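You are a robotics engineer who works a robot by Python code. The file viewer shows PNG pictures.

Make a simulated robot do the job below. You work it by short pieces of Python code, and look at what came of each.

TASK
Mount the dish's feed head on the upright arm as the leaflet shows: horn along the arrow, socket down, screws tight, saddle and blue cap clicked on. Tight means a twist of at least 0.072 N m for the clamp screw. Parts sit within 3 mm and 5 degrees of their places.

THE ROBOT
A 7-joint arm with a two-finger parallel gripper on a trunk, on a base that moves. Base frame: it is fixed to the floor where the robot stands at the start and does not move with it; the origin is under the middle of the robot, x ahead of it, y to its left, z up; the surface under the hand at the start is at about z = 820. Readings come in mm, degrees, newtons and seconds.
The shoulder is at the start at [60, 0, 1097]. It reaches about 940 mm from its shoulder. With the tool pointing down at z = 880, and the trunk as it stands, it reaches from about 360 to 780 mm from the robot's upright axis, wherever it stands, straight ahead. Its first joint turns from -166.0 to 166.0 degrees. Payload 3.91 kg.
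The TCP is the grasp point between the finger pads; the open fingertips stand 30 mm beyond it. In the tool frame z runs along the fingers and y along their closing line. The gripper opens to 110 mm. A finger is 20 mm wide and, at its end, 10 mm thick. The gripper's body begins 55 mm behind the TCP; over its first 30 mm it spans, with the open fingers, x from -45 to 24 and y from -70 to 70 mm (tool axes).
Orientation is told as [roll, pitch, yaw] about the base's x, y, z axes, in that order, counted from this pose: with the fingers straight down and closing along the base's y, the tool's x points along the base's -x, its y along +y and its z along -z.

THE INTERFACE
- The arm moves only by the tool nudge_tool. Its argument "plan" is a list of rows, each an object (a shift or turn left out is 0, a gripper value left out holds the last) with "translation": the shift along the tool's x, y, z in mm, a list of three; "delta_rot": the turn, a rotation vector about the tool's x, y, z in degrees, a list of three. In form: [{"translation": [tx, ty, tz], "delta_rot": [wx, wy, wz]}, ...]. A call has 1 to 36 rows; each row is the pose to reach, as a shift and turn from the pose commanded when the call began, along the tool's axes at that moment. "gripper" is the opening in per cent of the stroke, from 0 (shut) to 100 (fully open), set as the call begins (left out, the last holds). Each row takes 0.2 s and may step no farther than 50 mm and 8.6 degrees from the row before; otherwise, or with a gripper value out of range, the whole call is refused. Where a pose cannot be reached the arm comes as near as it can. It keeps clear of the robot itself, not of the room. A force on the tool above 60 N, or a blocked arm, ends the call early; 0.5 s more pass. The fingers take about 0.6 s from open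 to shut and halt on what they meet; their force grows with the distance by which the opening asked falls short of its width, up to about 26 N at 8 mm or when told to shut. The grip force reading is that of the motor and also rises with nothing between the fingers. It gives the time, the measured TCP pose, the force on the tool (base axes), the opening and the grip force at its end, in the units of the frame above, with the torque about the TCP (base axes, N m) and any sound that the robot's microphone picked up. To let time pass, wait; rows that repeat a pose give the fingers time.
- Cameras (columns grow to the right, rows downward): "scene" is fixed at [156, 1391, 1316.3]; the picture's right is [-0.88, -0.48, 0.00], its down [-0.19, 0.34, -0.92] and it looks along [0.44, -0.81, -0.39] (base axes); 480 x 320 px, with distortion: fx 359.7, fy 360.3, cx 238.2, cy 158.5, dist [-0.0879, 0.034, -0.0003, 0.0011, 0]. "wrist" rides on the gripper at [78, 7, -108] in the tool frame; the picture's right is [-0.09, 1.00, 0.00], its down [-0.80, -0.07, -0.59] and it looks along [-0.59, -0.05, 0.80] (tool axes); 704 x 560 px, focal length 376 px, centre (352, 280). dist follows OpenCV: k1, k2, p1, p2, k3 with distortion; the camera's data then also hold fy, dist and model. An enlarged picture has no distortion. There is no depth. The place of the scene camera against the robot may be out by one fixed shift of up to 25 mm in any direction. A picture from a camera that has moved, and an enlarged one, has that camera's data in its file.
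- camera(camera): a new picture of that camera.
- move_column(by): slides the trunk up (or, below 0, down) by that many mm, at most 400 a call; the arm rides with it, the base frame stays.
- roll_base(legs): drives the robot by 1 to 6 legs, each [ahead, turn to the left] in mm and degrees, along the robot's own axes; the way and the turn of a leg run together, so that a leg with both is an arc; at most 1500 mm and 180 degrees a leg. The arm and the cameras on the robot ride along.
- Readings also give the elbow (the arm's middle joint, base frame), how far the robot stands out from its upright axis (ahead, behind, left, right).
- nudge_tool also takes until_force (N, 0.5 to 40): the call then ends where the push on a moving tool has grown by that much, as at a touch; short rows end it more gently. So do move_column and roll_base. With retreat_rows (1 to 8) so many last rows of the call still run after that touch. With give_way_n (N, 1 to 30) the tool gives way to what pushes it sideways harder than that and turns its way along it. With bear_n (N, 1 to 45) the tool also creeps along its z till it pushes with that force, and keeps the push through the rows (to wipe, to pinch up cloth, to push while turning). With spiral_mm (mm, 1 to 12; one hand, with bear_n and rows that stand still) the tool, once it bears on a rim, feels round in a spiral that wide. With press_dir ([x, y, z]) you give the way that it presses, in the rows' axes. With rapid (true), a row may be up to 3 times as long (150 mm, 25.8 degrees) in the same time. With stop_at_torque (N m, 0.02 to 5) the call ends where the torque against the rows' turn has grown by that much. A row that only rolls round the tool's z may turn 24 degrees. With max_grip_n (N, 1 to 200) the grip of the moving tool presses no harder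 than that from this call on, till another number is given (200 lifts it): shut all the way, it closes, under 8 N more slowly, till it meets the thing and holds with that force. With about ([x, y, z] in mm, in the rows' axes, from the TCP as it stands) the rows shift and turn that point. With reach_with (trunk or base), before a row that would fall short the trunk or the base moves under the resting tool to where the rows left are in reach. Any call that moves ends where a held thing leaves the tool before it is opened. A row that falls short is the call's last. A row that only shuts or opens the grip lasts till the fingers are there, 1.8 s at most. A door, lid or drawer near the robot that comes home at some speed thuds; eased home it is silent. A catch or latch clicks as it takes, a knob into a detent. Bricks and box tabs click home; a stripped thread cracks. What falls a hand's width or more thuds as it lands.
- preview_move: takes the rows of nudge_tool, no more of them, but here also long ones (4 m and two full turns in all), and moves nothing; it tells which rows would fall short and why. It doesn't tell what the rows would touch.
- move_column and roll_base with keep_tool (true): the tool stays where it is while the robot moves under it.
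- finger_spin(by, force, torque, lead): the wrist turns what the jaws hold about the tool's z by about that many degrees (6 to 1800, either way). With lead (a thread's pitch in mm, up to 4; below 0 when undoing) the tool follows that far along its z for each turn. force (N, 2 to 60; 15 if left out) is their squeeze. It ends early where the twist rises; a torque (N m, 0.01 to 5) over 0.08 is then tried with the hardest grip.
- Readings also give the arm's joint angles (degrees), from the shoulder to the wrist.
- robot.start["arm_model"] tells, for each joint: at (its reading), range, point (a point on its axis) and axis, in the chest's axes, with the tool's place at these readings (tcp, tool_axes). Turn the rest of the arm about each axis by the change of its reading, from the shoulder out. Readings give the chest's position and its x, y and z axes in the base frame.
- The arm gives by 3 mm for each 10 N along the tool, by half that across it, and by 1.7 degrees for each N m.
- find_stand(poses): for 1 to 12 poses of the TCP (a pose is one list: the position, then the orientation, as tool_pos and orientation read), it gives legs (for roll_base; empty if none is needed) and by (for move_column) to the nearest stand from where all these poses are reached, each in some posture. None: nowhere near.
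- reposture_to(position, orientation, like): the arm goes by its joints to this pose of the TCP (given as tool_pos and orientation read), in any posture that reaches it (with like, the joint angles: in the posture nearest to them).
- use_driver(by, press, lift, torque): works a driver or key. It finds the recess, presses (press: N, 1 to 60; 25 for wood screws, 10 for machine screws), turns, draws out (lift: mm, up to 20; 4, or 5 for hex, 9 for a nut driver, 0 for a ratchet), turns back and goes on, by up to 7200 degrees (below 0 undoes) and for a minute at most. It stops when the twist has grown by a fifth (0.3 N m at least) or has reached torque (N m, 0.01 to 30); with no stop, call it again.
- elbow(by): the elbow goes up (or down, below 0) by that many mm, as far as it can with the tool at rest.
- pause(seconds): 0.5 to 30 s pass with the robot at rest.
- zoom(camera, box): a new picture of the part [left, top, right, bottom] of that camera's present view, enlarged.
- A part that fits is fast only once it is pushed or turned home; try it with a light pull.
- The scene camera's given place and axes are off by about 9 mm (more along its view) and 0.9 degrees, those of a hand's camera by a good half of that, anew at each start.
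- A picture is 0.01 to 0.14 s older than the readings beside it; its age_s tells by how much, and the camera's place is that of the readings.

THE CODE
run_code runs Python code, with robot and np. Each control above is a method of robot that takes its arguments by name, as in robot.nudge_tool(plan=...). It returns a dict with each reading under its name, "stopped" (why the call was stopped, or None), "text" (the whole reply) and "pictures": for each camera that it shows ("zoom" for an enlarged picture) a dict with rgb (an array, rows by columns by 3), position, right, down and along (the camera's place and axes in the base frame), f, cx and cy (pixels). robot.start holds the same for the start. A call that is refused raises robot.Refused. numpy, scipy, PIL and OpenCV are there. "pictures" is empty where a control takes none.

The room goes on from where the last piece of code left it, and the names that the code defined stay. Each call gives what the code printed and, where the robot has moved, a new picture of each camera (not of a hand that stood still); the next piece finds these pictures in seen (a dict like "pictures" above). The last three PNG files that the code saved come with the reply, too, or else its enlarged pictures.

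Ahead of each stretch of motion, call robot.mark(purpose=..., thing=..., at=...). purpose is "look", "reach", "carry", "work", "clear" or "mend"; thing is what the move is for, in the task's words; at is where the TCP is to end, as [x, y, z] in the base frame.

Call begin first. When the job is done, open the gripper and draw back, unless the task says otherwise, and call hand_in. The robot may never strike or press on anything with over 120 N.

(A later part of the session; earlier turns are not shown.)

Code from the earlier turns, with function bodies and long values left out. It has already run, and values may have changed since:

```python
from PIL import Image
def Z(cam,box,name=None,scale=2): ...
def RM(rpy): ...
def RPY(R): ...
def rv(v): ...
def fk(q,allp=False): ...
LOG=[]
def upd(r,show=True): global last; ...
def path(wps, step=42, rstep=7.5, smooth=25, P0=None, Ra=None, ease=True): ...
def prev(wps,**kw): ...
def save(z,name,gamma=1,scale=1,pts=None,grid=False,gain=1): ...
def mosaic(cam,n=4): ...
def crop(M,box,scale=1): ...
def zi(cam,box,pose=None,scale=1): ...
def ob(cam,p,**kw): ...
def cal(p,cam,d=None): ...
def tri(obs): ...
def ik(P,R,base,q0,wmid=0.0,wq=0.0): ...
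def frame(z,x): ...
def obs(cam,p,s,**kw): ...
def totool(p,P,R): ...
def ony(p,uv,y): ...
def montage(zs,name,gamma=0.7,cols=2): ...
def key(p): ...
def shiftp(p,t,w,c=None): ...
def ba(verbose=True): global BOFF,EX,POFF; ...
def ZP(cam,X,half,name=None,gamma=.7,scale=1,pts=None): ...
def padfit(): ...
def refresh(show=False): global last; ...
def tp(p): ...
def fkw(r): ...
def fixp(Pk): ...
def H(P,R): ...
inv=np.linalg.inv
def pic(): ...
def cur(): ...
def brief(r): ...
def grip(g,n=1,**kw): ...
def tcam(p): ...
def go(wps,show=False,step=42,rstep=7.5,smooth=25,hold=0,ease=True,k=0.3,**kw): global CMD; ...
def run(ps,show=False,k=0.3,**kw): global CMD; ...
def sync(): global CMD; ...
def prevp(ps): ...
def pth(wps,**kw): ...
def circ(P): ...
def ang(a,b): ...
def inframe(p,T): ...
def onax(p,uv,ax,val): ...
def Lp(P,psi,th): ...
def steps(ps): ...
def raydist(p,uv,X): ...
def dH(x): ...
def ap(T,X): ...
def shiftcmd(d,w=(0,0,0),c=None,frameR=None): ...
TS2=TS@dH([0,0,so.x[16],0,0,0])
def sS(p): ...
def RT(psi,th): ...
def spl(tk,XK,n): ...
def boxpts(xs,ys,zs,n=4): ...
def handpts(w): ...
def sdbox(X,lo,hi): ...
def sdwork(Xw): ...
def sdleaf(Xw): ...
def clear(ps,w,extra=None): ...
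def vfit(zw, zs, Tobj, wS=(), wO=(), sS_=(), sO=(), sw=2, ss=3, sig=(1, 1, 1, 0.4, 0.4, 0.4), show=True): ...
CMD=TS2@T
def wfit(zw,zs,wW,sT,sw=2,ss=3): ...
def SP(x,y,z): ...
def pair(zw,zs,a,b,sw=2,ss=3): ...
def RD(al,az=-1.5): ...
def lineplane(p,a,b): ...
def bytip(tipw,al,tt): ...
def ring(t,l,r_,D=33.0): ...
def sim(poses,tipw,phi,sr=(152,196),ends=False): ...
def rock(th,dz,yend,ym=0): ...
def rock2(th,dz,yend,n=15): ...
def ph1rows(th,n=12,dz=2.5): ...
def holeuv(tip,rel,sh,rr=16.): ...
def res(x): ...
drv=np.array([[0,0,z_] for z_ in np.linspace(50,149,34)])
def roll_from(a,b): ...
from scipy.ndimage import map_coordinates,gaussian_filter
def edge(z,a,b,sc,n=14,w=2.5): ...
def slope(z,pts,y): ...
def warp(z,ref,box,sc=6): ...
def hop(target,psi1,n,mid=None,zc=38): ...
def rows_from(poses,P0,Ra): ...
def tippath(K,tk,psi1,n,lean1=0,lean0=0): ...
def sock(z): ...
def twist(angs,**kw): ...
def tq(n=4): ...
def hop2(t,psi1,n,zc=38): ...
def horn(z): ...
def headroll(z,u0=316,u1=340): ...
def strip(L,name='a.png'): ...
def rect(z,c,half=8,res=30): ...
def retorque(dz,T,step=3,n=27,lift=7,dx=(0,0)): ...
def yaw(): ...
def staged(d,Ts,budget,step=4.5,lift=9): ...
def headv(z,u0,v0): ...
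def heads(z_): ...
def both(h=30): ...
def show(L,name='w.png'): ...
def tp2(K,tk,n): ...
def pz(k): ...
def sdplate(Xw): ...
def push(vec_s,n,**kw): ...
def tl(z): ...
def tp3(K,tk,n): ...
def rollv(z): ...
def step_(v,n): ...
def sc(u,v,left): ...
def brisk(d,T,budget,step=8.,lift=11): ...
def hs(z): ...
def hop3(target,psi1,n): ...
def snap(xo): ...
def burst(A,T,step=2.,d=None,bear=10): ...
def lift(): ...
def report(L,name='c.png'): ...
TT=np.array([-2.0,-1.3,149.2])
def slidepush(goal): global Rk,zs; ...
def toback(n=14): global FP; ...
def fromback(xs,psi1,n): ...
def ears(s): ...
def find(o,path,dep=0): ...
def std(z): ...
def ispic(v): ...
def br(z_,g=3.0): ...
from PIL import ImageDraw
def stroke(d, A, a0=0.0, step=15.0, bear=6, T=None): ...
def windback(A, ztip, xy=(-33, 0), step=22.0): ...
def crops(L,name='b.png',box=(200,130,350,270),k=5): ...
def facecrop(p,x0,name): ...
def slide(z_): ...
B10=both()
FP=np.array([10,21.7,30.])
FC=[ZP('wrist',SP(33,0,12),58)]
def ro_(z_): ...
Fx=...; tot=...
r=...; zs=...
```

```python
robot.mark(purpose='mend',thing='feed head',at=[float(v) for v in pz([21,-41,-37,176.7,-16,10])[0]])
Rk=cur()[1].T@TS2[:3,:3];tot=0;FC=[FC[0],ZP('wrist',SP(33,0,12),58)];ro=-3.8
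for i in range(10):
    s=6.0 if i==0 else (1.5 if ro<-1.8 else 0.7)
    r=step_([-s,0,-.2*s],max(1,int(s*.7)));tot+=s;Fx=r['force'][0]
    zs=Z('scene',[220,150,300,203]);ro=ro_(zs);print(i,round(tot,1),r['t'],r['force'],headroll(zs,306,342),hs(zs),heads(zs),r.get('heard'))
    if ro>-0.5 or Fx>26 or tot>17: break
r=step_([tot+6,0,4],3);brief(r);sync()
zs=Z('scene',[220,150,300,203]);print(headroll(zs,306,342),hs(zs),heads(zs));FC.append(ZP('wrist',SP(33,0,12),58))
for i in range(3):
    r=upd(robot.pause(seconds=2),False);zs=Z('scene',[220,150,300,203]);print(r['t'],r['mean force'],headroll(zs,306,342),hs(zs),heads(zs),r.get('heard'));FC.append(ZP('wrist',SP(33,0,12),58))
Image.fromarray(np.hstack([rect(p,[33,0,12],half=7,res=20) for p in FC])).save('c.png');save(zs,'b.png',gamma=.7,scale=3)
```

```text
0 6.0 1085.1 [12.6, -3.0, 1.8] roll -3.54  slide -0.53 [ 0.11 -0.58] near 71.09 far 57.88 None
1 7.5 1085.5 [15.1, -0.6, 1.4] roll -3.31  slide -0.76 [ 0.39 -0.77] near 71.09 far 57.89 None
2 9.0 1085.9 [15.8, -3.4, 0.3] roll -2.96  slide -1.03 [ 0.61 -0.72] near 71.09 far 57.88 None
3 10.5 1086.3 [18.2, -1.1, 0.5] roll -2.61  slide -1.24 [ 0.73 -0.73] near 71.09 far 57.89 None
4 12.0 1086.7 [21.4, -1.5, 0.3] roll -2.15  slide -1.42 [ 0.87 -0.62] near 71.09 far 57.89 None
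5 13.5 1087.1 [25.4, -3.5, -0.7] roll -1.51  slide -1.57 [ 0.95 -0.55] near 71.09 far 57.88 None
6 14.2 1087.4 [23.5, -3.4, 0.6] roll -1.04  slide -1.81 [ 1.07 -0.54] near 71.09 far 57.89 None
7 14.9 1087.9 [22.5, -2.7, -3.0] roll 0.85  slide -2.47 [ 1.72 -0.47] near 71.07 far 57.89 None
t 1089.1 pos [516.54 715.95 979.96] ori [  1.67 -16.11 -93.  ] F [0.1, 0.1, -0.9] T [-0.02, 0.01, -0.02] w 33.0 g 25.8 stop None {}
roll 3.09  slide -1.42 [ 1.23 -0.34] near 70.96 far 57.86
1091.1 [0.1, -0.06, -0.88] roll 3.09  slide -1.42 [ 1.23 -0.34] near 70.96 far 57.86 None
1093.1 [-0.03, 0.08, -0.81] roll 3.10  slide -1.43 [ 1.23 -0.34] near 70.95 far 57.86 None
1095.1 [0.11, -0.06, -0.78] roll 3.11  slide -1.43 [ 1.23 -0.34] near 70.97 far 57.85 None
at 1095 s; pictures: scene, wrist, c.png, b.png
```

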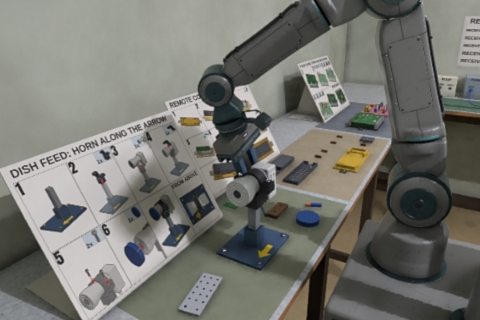

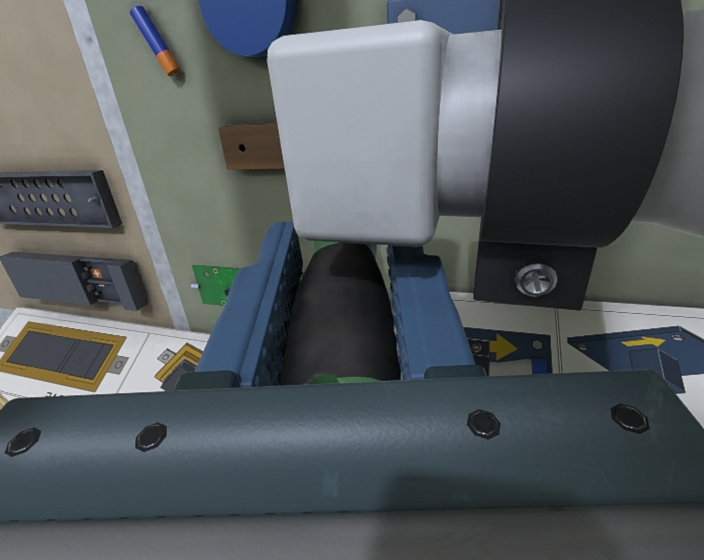

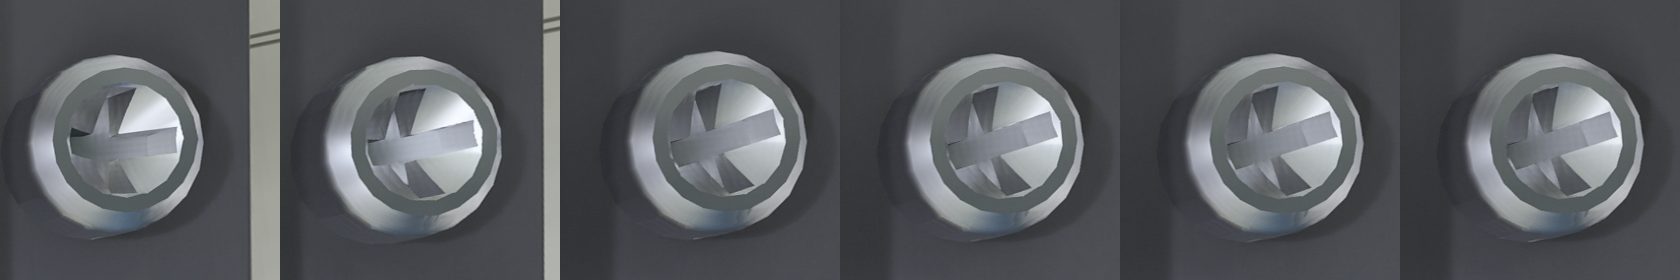

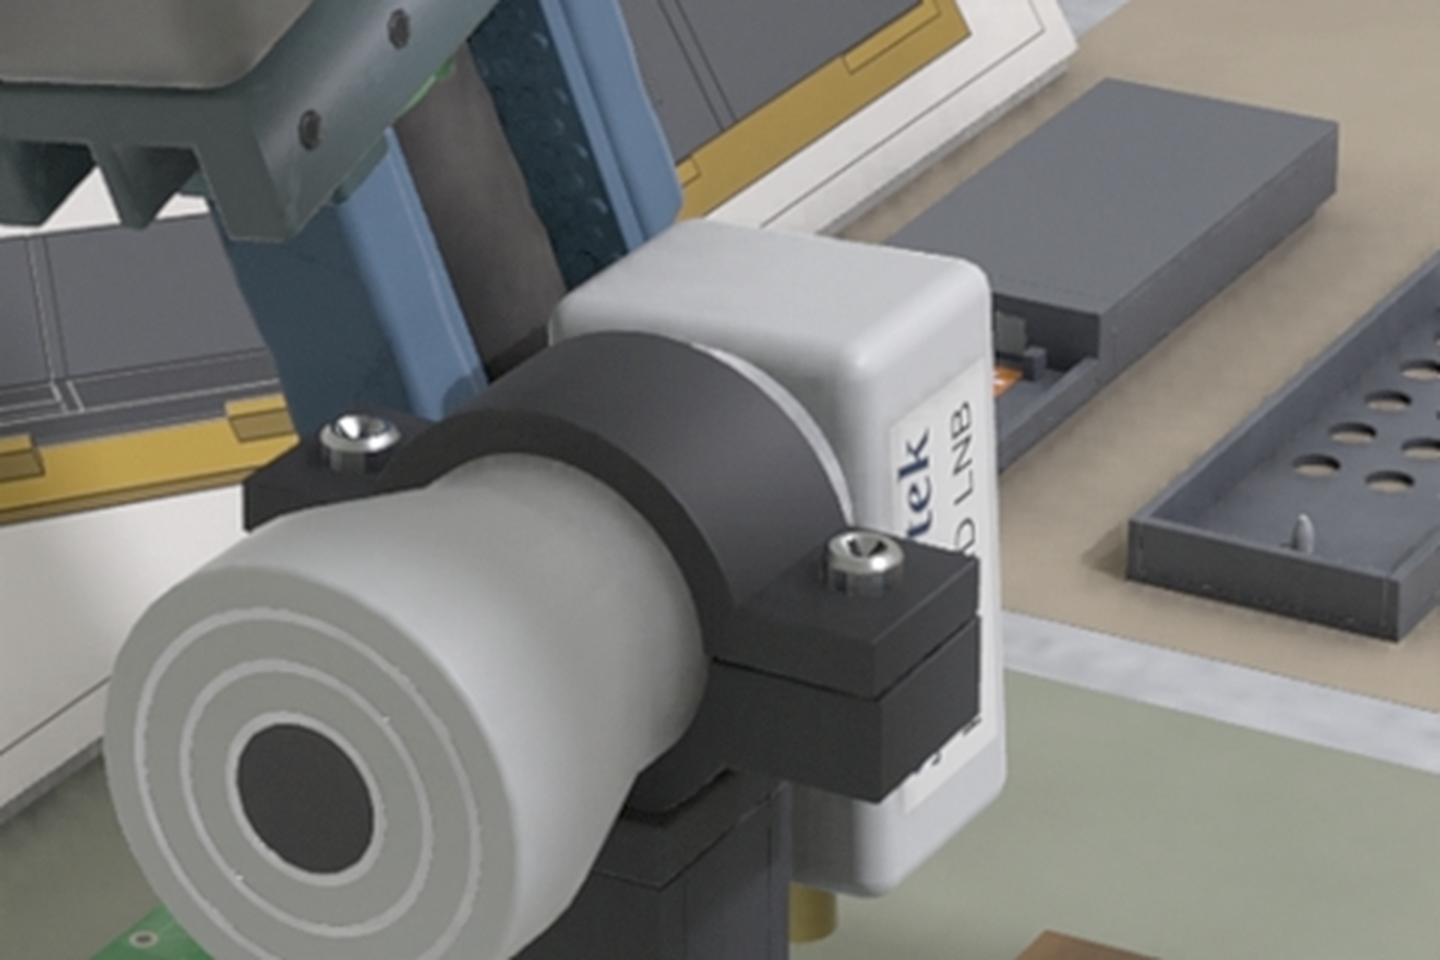

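```python
sync();f0=ap(inv(TS2),ap(CMD,TT))
K=[np.r_[f0,176.7,-16,10],np.r_[f0+[8,0,14],176.7,-16,10],[40,-76,-65,174,-12,7],[46,-42,18,168,-4,2],[5,-24,43,158,0,0],[-31,-5,34,149,0,0],[-33,0,17,146,0,0]]
ps=tp3(K,[0,2,6,10,13,15.5,18],18);a=clear(ps,33,drv);print(a[:,0].round(1),steps(ps));pr=prevp(ps)
assert a[:,0].min()>6 and a[:,2].min()>8 and 'every row' in pr['text'] and steps(ps)[1]<8.6
robot.mark(purpose='reach',thing='clamp screw',at=[float(v) for v in ps[-1][0]])
r=run(ps,k=1)
zw=ZP('wrist',ap(H(*cur()),TT),30,'a.png',scale=2);zs=Z('scene',[220,150,300,203],'b.png',3)
print(headroll(zs,306,345),hs(zs),heads(zs),yaw());B11=both();show([B10,B11])
```

```text
clearance work/leaflet/table [ 11.38 105.34  24.77] [0 1 0]
[11.4 14.3 19.2 20.6 21.5 22.3 20.2 20.1 21.6 22.2 15.3 13.3 17.2 17.8 17.6 15.9 13.4 13.1] (np.float64(25.33077156404665), np.float64(3.983607934655753))
18 every row is in reach
t 1099.1 pos [ 440.01  779.79 1141.25] ori [  11.94   -0.35 -123.27] F [0.6, -0.6, -1.6] T [0.03, 0.0, 0.01] w 33.0 g 25.9 stop None {}
  q [-4.8, -14.4, 15.6, 111.1, 3.7, 83.1, 51.1] elbow [103.7, 672.0, 1352.9] chest z 975.5
roll 3.10  slide -1.41 [ 1.24 -0.34] near 70.95 far 57.87 146.38794600422577
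at 1099 s; pictures: scene, wrist, a.png, b.png, w.png
```

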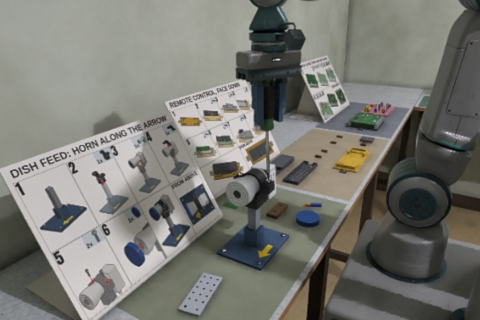

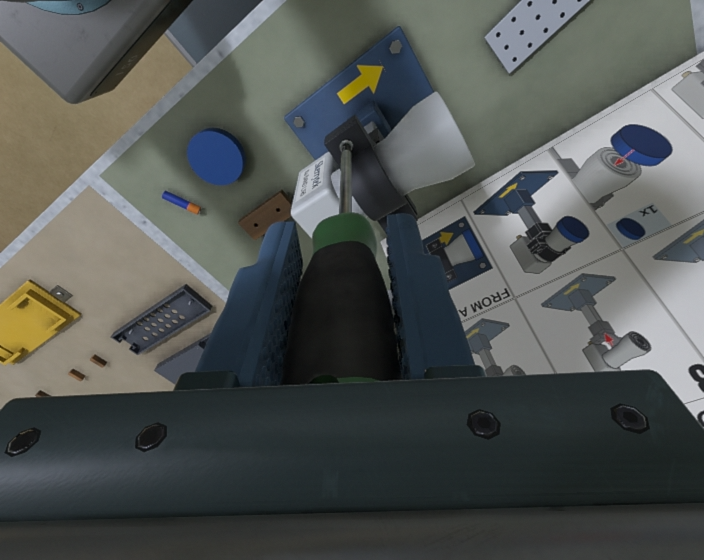

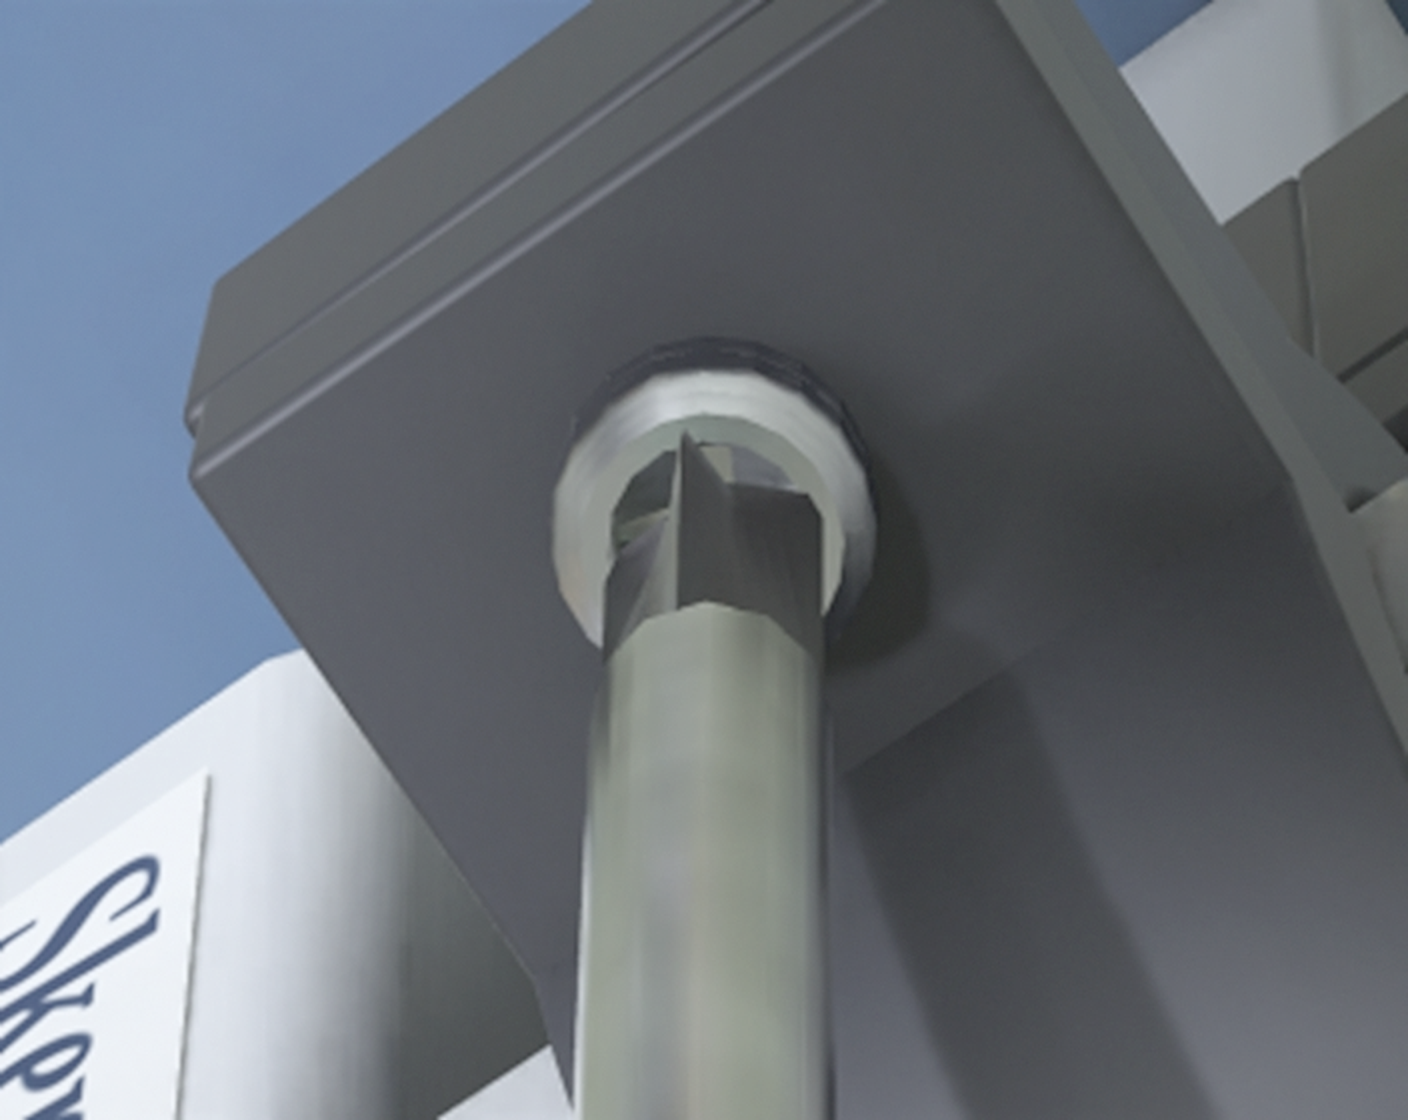

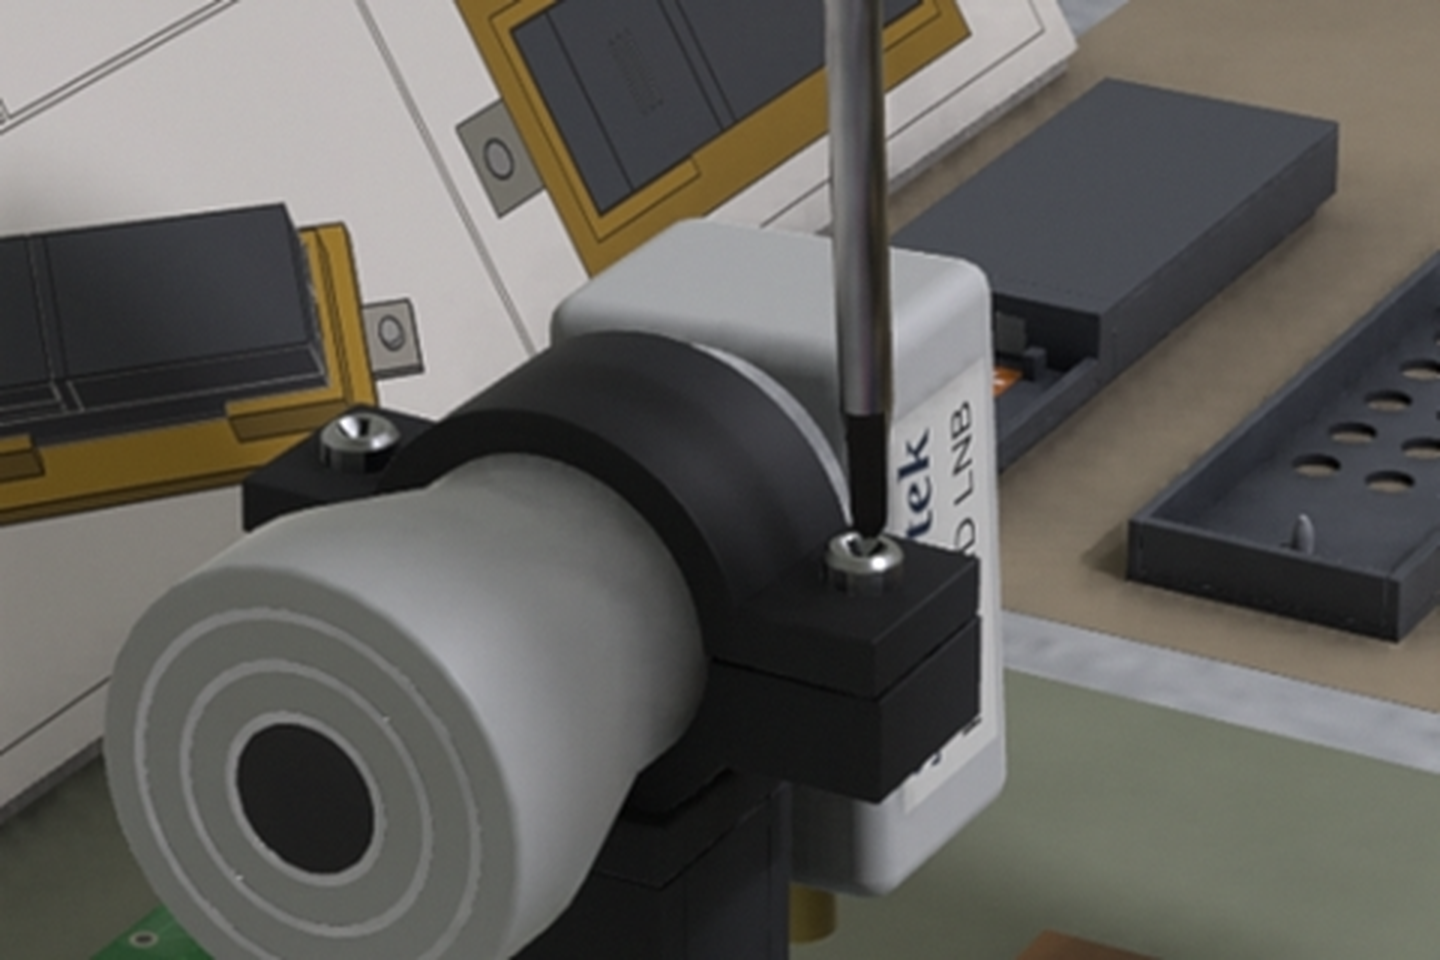

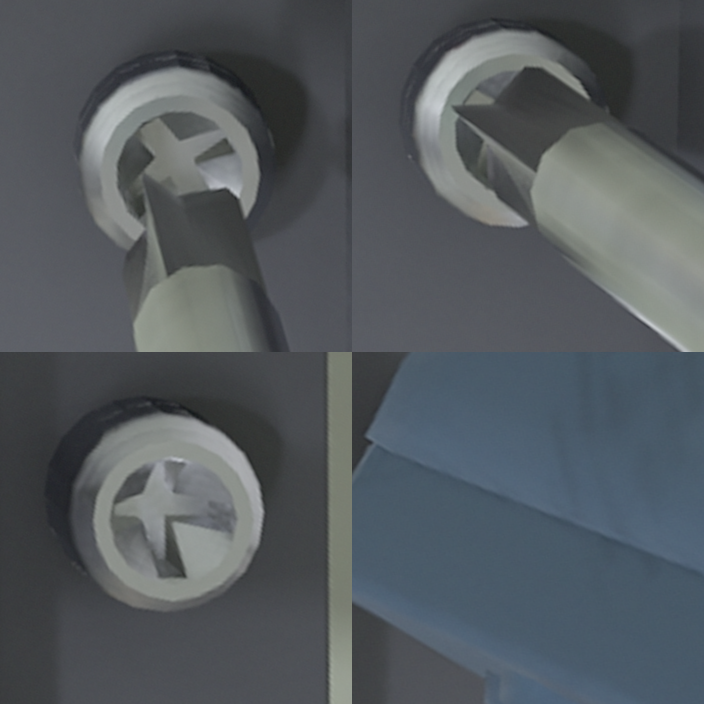

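```python
TT=np.r_[onax(tcam(zw),np.array([715,505])/2,2,149.2)];print(TT)
Xh=pair(zw,zs,(713,546),(863,549))[0];Xt=pair(zw,zs,(715,505),(870,541))[0];print(Xh,Xt)
sync();d=CMD[:3,:3].T@TS2[:3,:3]@(Xh-Xt);print(d)
def quick(d,A,T,a0=0.,step=4.,bear=11):
    y0=yaw();base=[float(d[0]),float(d[1]),float(d[2]+3)]
    rows=[dict(translation=[base[0],base[1],base[2]*t],delta_rot=[0,0,float(a0*u)]) for t,u in ((.2,.7),(.7,1),(1,1))]
    rows+=[dict(translation=base,delta_rot=[0,0,float(a0+step*i)]) for i in range(1,int(A/step)+1)]
    r=robot.nudge_tool(plan=rows,about=[float(v) for v in TT],bear_n=bear,stop_at_torque=T)
    L=9 if r['stopped'] else 12
    r2=robot.nudge_tool(plan=[dict(translation=[0,0,-L*t],delta_rot=[0,0,-a]) for t,a in ((.7,1),(1,2))],about=[float(v) for v in TT])
    upd(r,False);a=(y0-yaw()+30)%360-30;print('T',T,'turned %.1f'%a,r['t'],r['force'],r['ft_torque'],(r['stopped'] or '')[:22],r.get('heard'),r2.get('heard'),'tip',ap(inv(TS2),ap(H(*cur()),TT)))
    upd(r2,False);sync();return r
robot.mark(purpose='work',thing='clamp screw',at=[float(v) for v in SP(-33,0,159)])
r=quick(d,72,.18,a0=8)
zw=ZP('wrist',ap(H(*cur()),TT),30,'a.png',scale=2);zs=Z('scene',[220,150,300,203],'b.png',3)
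print(headroll(zs,306,345),hs(zs),heads(zs),yaw());B12=both();show([B10,B11,B12])
```

```text
[ -0.55  -0.86 149.2 ]
[-33.91   2.03  12.63] [-35.24   3.04  14.36]
[-1.66 -0.2   1.73]
T 0.18 turned 23.8 1101.4 [0.3, -0.6, 0.1] [-0.03, -0.02, 0.01] stopped in row 9: the  None None tip [-34.21   1.98  18.71]
roll 3.68  slide -0.46 [ 0.39 -0.48] near 71.03 far 57.85 122.6325139545699
at 1102 s; pictures: scene, wrist, a.png, b.png, w.png
```

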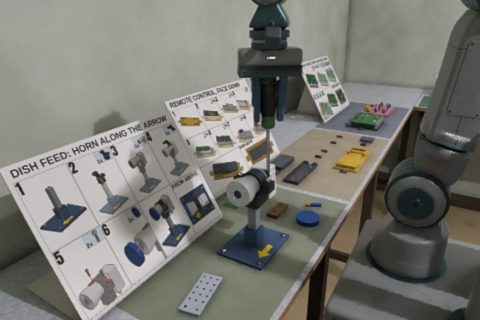

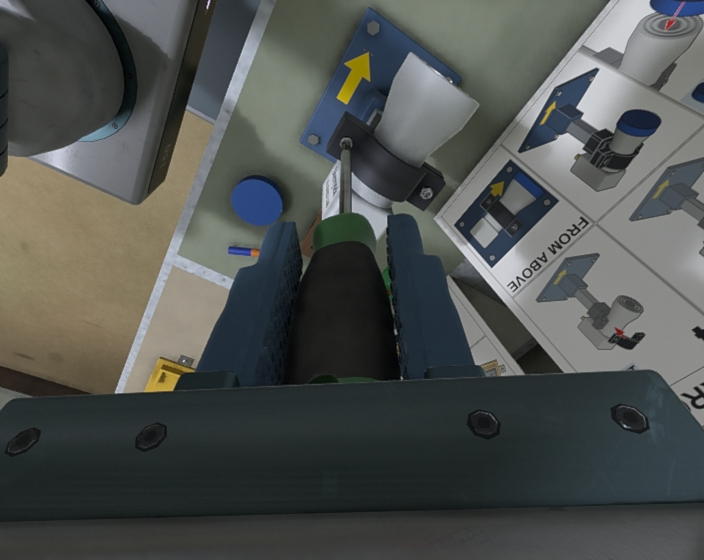

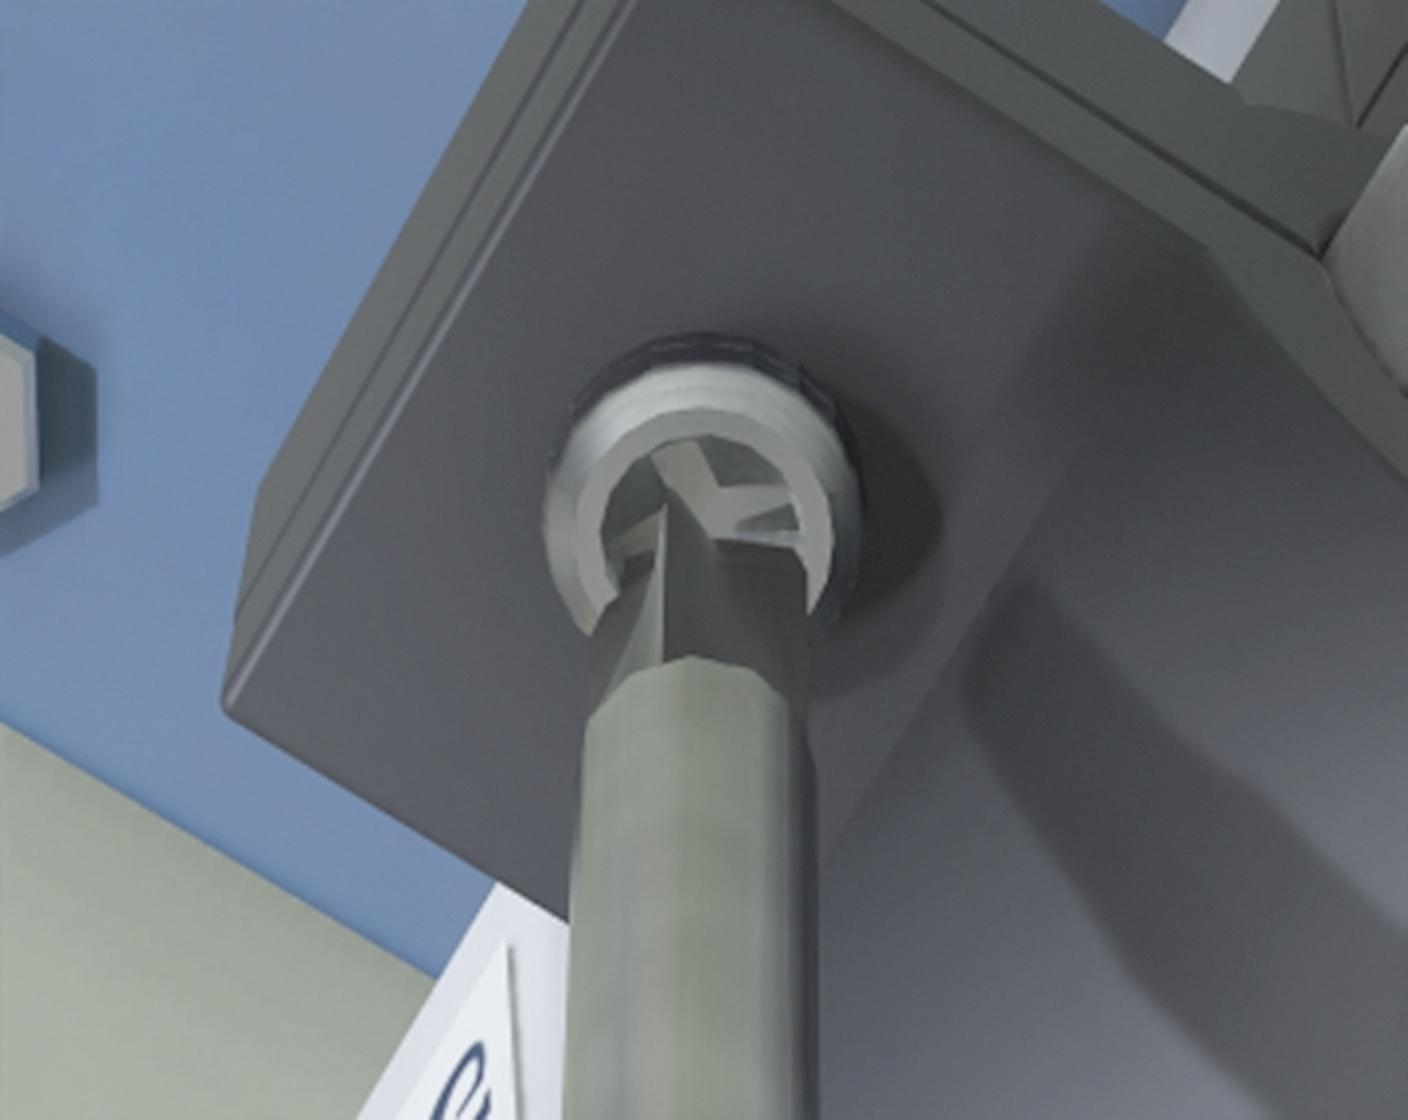

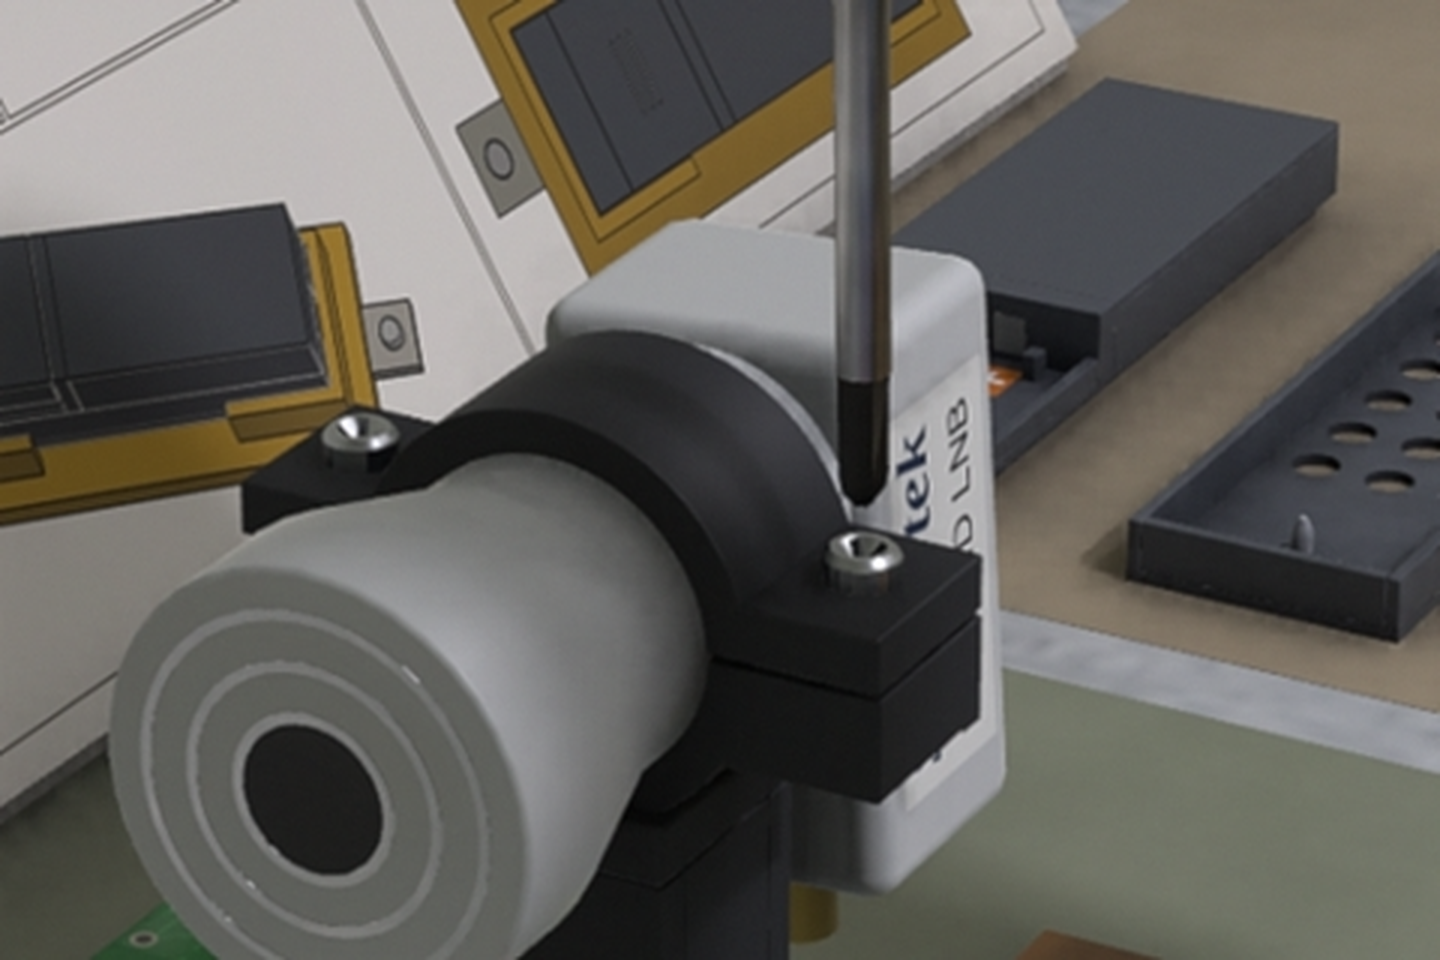

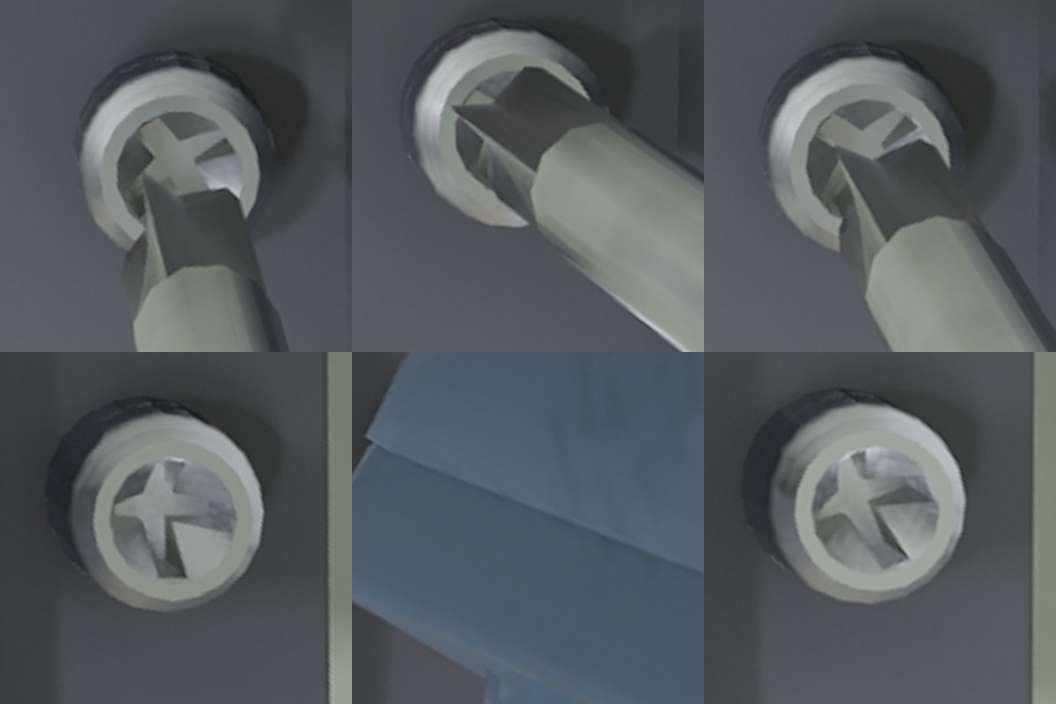

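```python
ims=[Z('scene',[220,150,300,203]) for i in range(8)];zavg=dict(ims[0]);zavg['rgb']=np.mean([p['rgb'] for p in ims],0)
def plane(p,y0,x0=-50,x1=50,z0=-40,z1=34,res=14,g=3.):
    c_=sS(p);xs,zs_=np.meshgrid(np.arange(x1,x0,-1/res),np.arange(z1,z0,-1/res))
    D=np.dstack([xs,np.full_like(xs,y0),zs_])-c_['position']
    u=c_['cx']+c_['f']*(D@c_['right'])/(D@c_['along']);v=c_['cy']+c_['f']*(D@c_['down'])/(D@c_['along'])
    im=np.dstack([map_coordinates(br(p,g)[...,k].astype(float),[v-.5,u-.5],order=3) for k in range(3)]).clip(0,255).astype('uint8')
    I=Image.fromarray(im);dr=ImageDraw.Draw(I)
    for rr in (20,25.5):
        for a in np.radians(np.arange(0,360,6)): x,y=(x1-rr*np.cos(a))*res,(z1-.3-rr*np.sin(a))*res;dr.ellipse([x-1.5,y-1.5,x+1.5,y+1.5],fill=(255,0,0))
    return I
plane(zavg,12.5).save('a.png')
z=Z('wrist',[585,100,675,195],'b.png',2)
z=Z('wrist',[450,150,565,260],'c.png',2)
```

```text
at 1102 s; pictures: a.png, b.png, c.png
```

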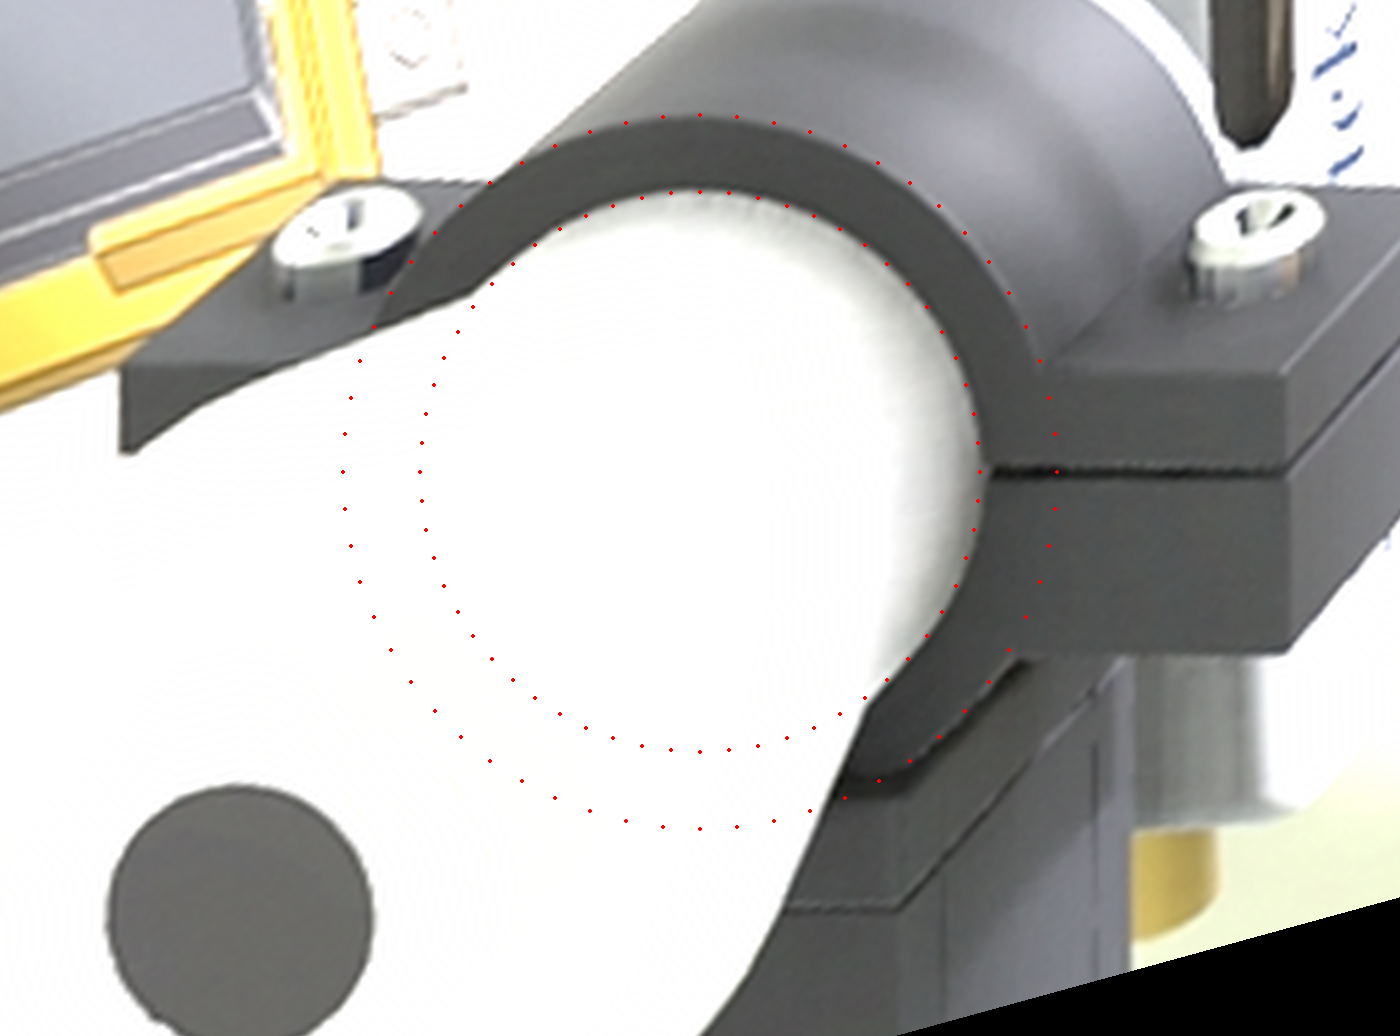

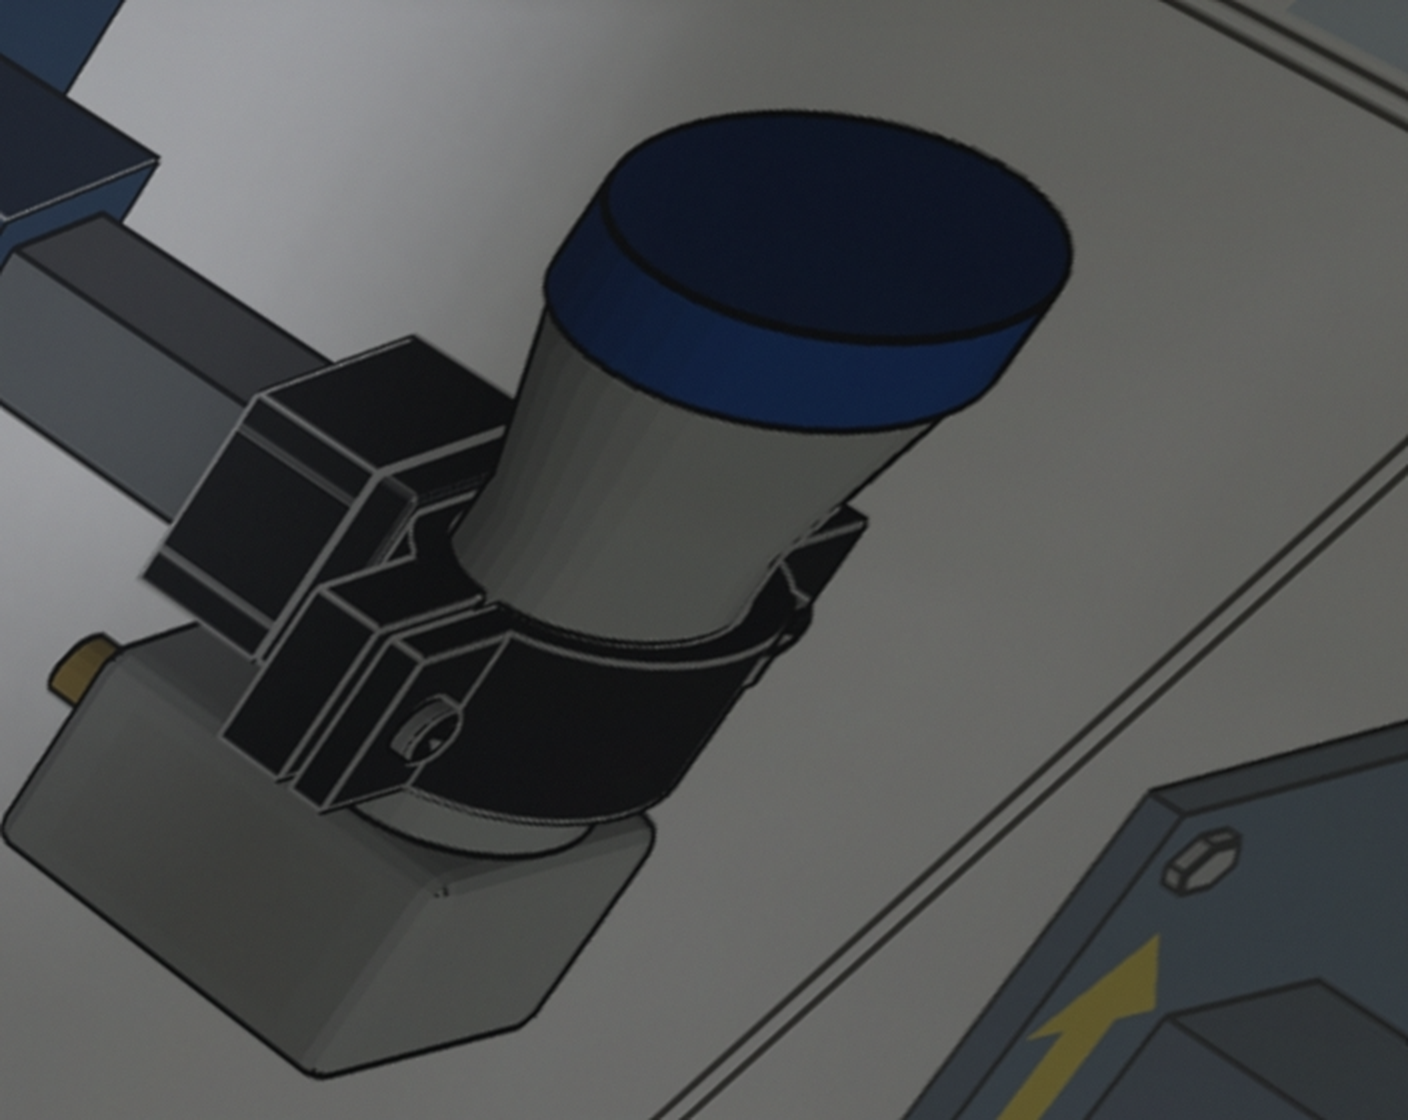

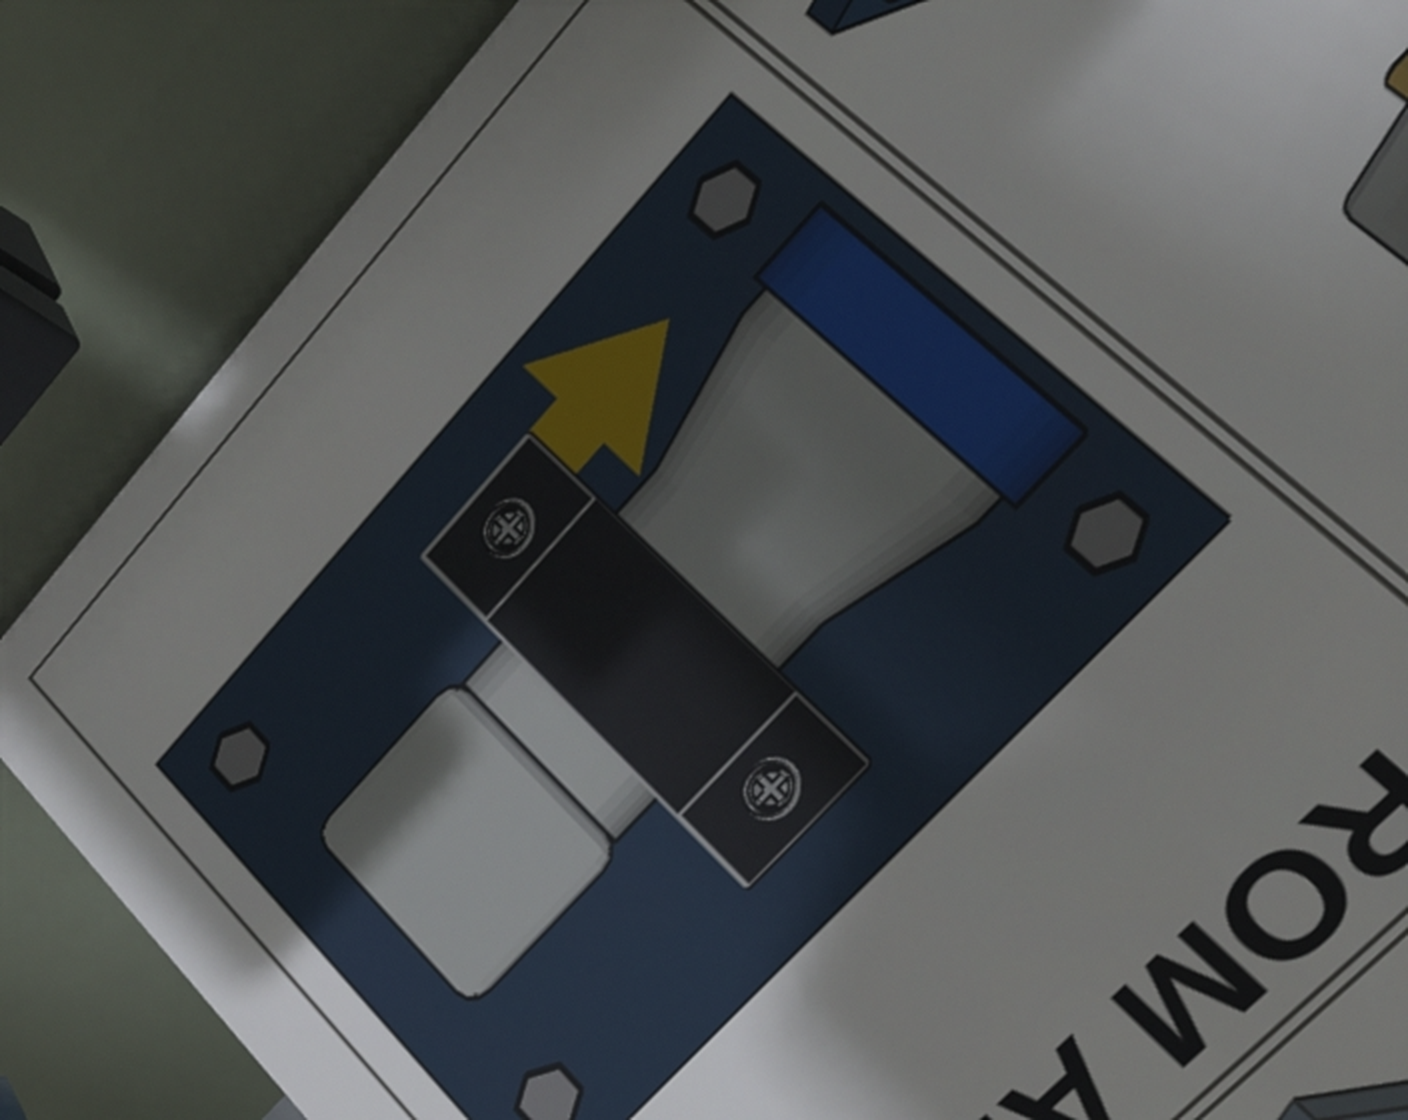

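```python
TT=np.r_[onax(tcam(zw),np.array([697,570])/2,2,149.2)];print(TT)
sync();ps=hop([34,-1,17],86,11);a=clear(ps,33.2,drv);print(steps(ps));pr=prevp(ps);assert 'every row' in pr['text'] and a[:,0].min()>6
robot.mark(purpose='reach',thing='clamp screw',at=[float(v) for v in ps[-1][0]])
r=run(ps,k=1)
zw=ZP('wrist',ap(H(*cur()),TT),30,'a.png',scale=2);zs=Z('scene',[220,150,300,203],'b.png',3)
print(headroll(zs,306,345),hs(zs),heads(zs),yaw());B13=both();show([B10,B12,B13])
```

```text
[ -0.79  -1.07 149.2 ]
clearance work/leaflet/table [ 13.98 161.91 175.87] [ 0 10 10]
(np.float64(15.287888449588477), np.float64(3.6632513954570034))
11 every row is in reach
t 1104.5 pos [ 509.55  769.5  1143.49] ori [ 11.91  -0.13 176.55] F [0.6, -0.1, -1.1] T [0.03, 0.02, 0.03] w 32.9 g 25.9 stop None {}
  q [4.4, -4.9, 21.6, 102.0, 1.8, 82.5, 108.6] elbow [169.2, 681.0, 1357.1] chest z 975.5
roll 3.67  slide -0.46 [ 0.41 -0.49] near 71.02 far 57.83 86.20749350051256
at 1105 s; pictures: scene, wrist, a.png, b.png, w.png
```

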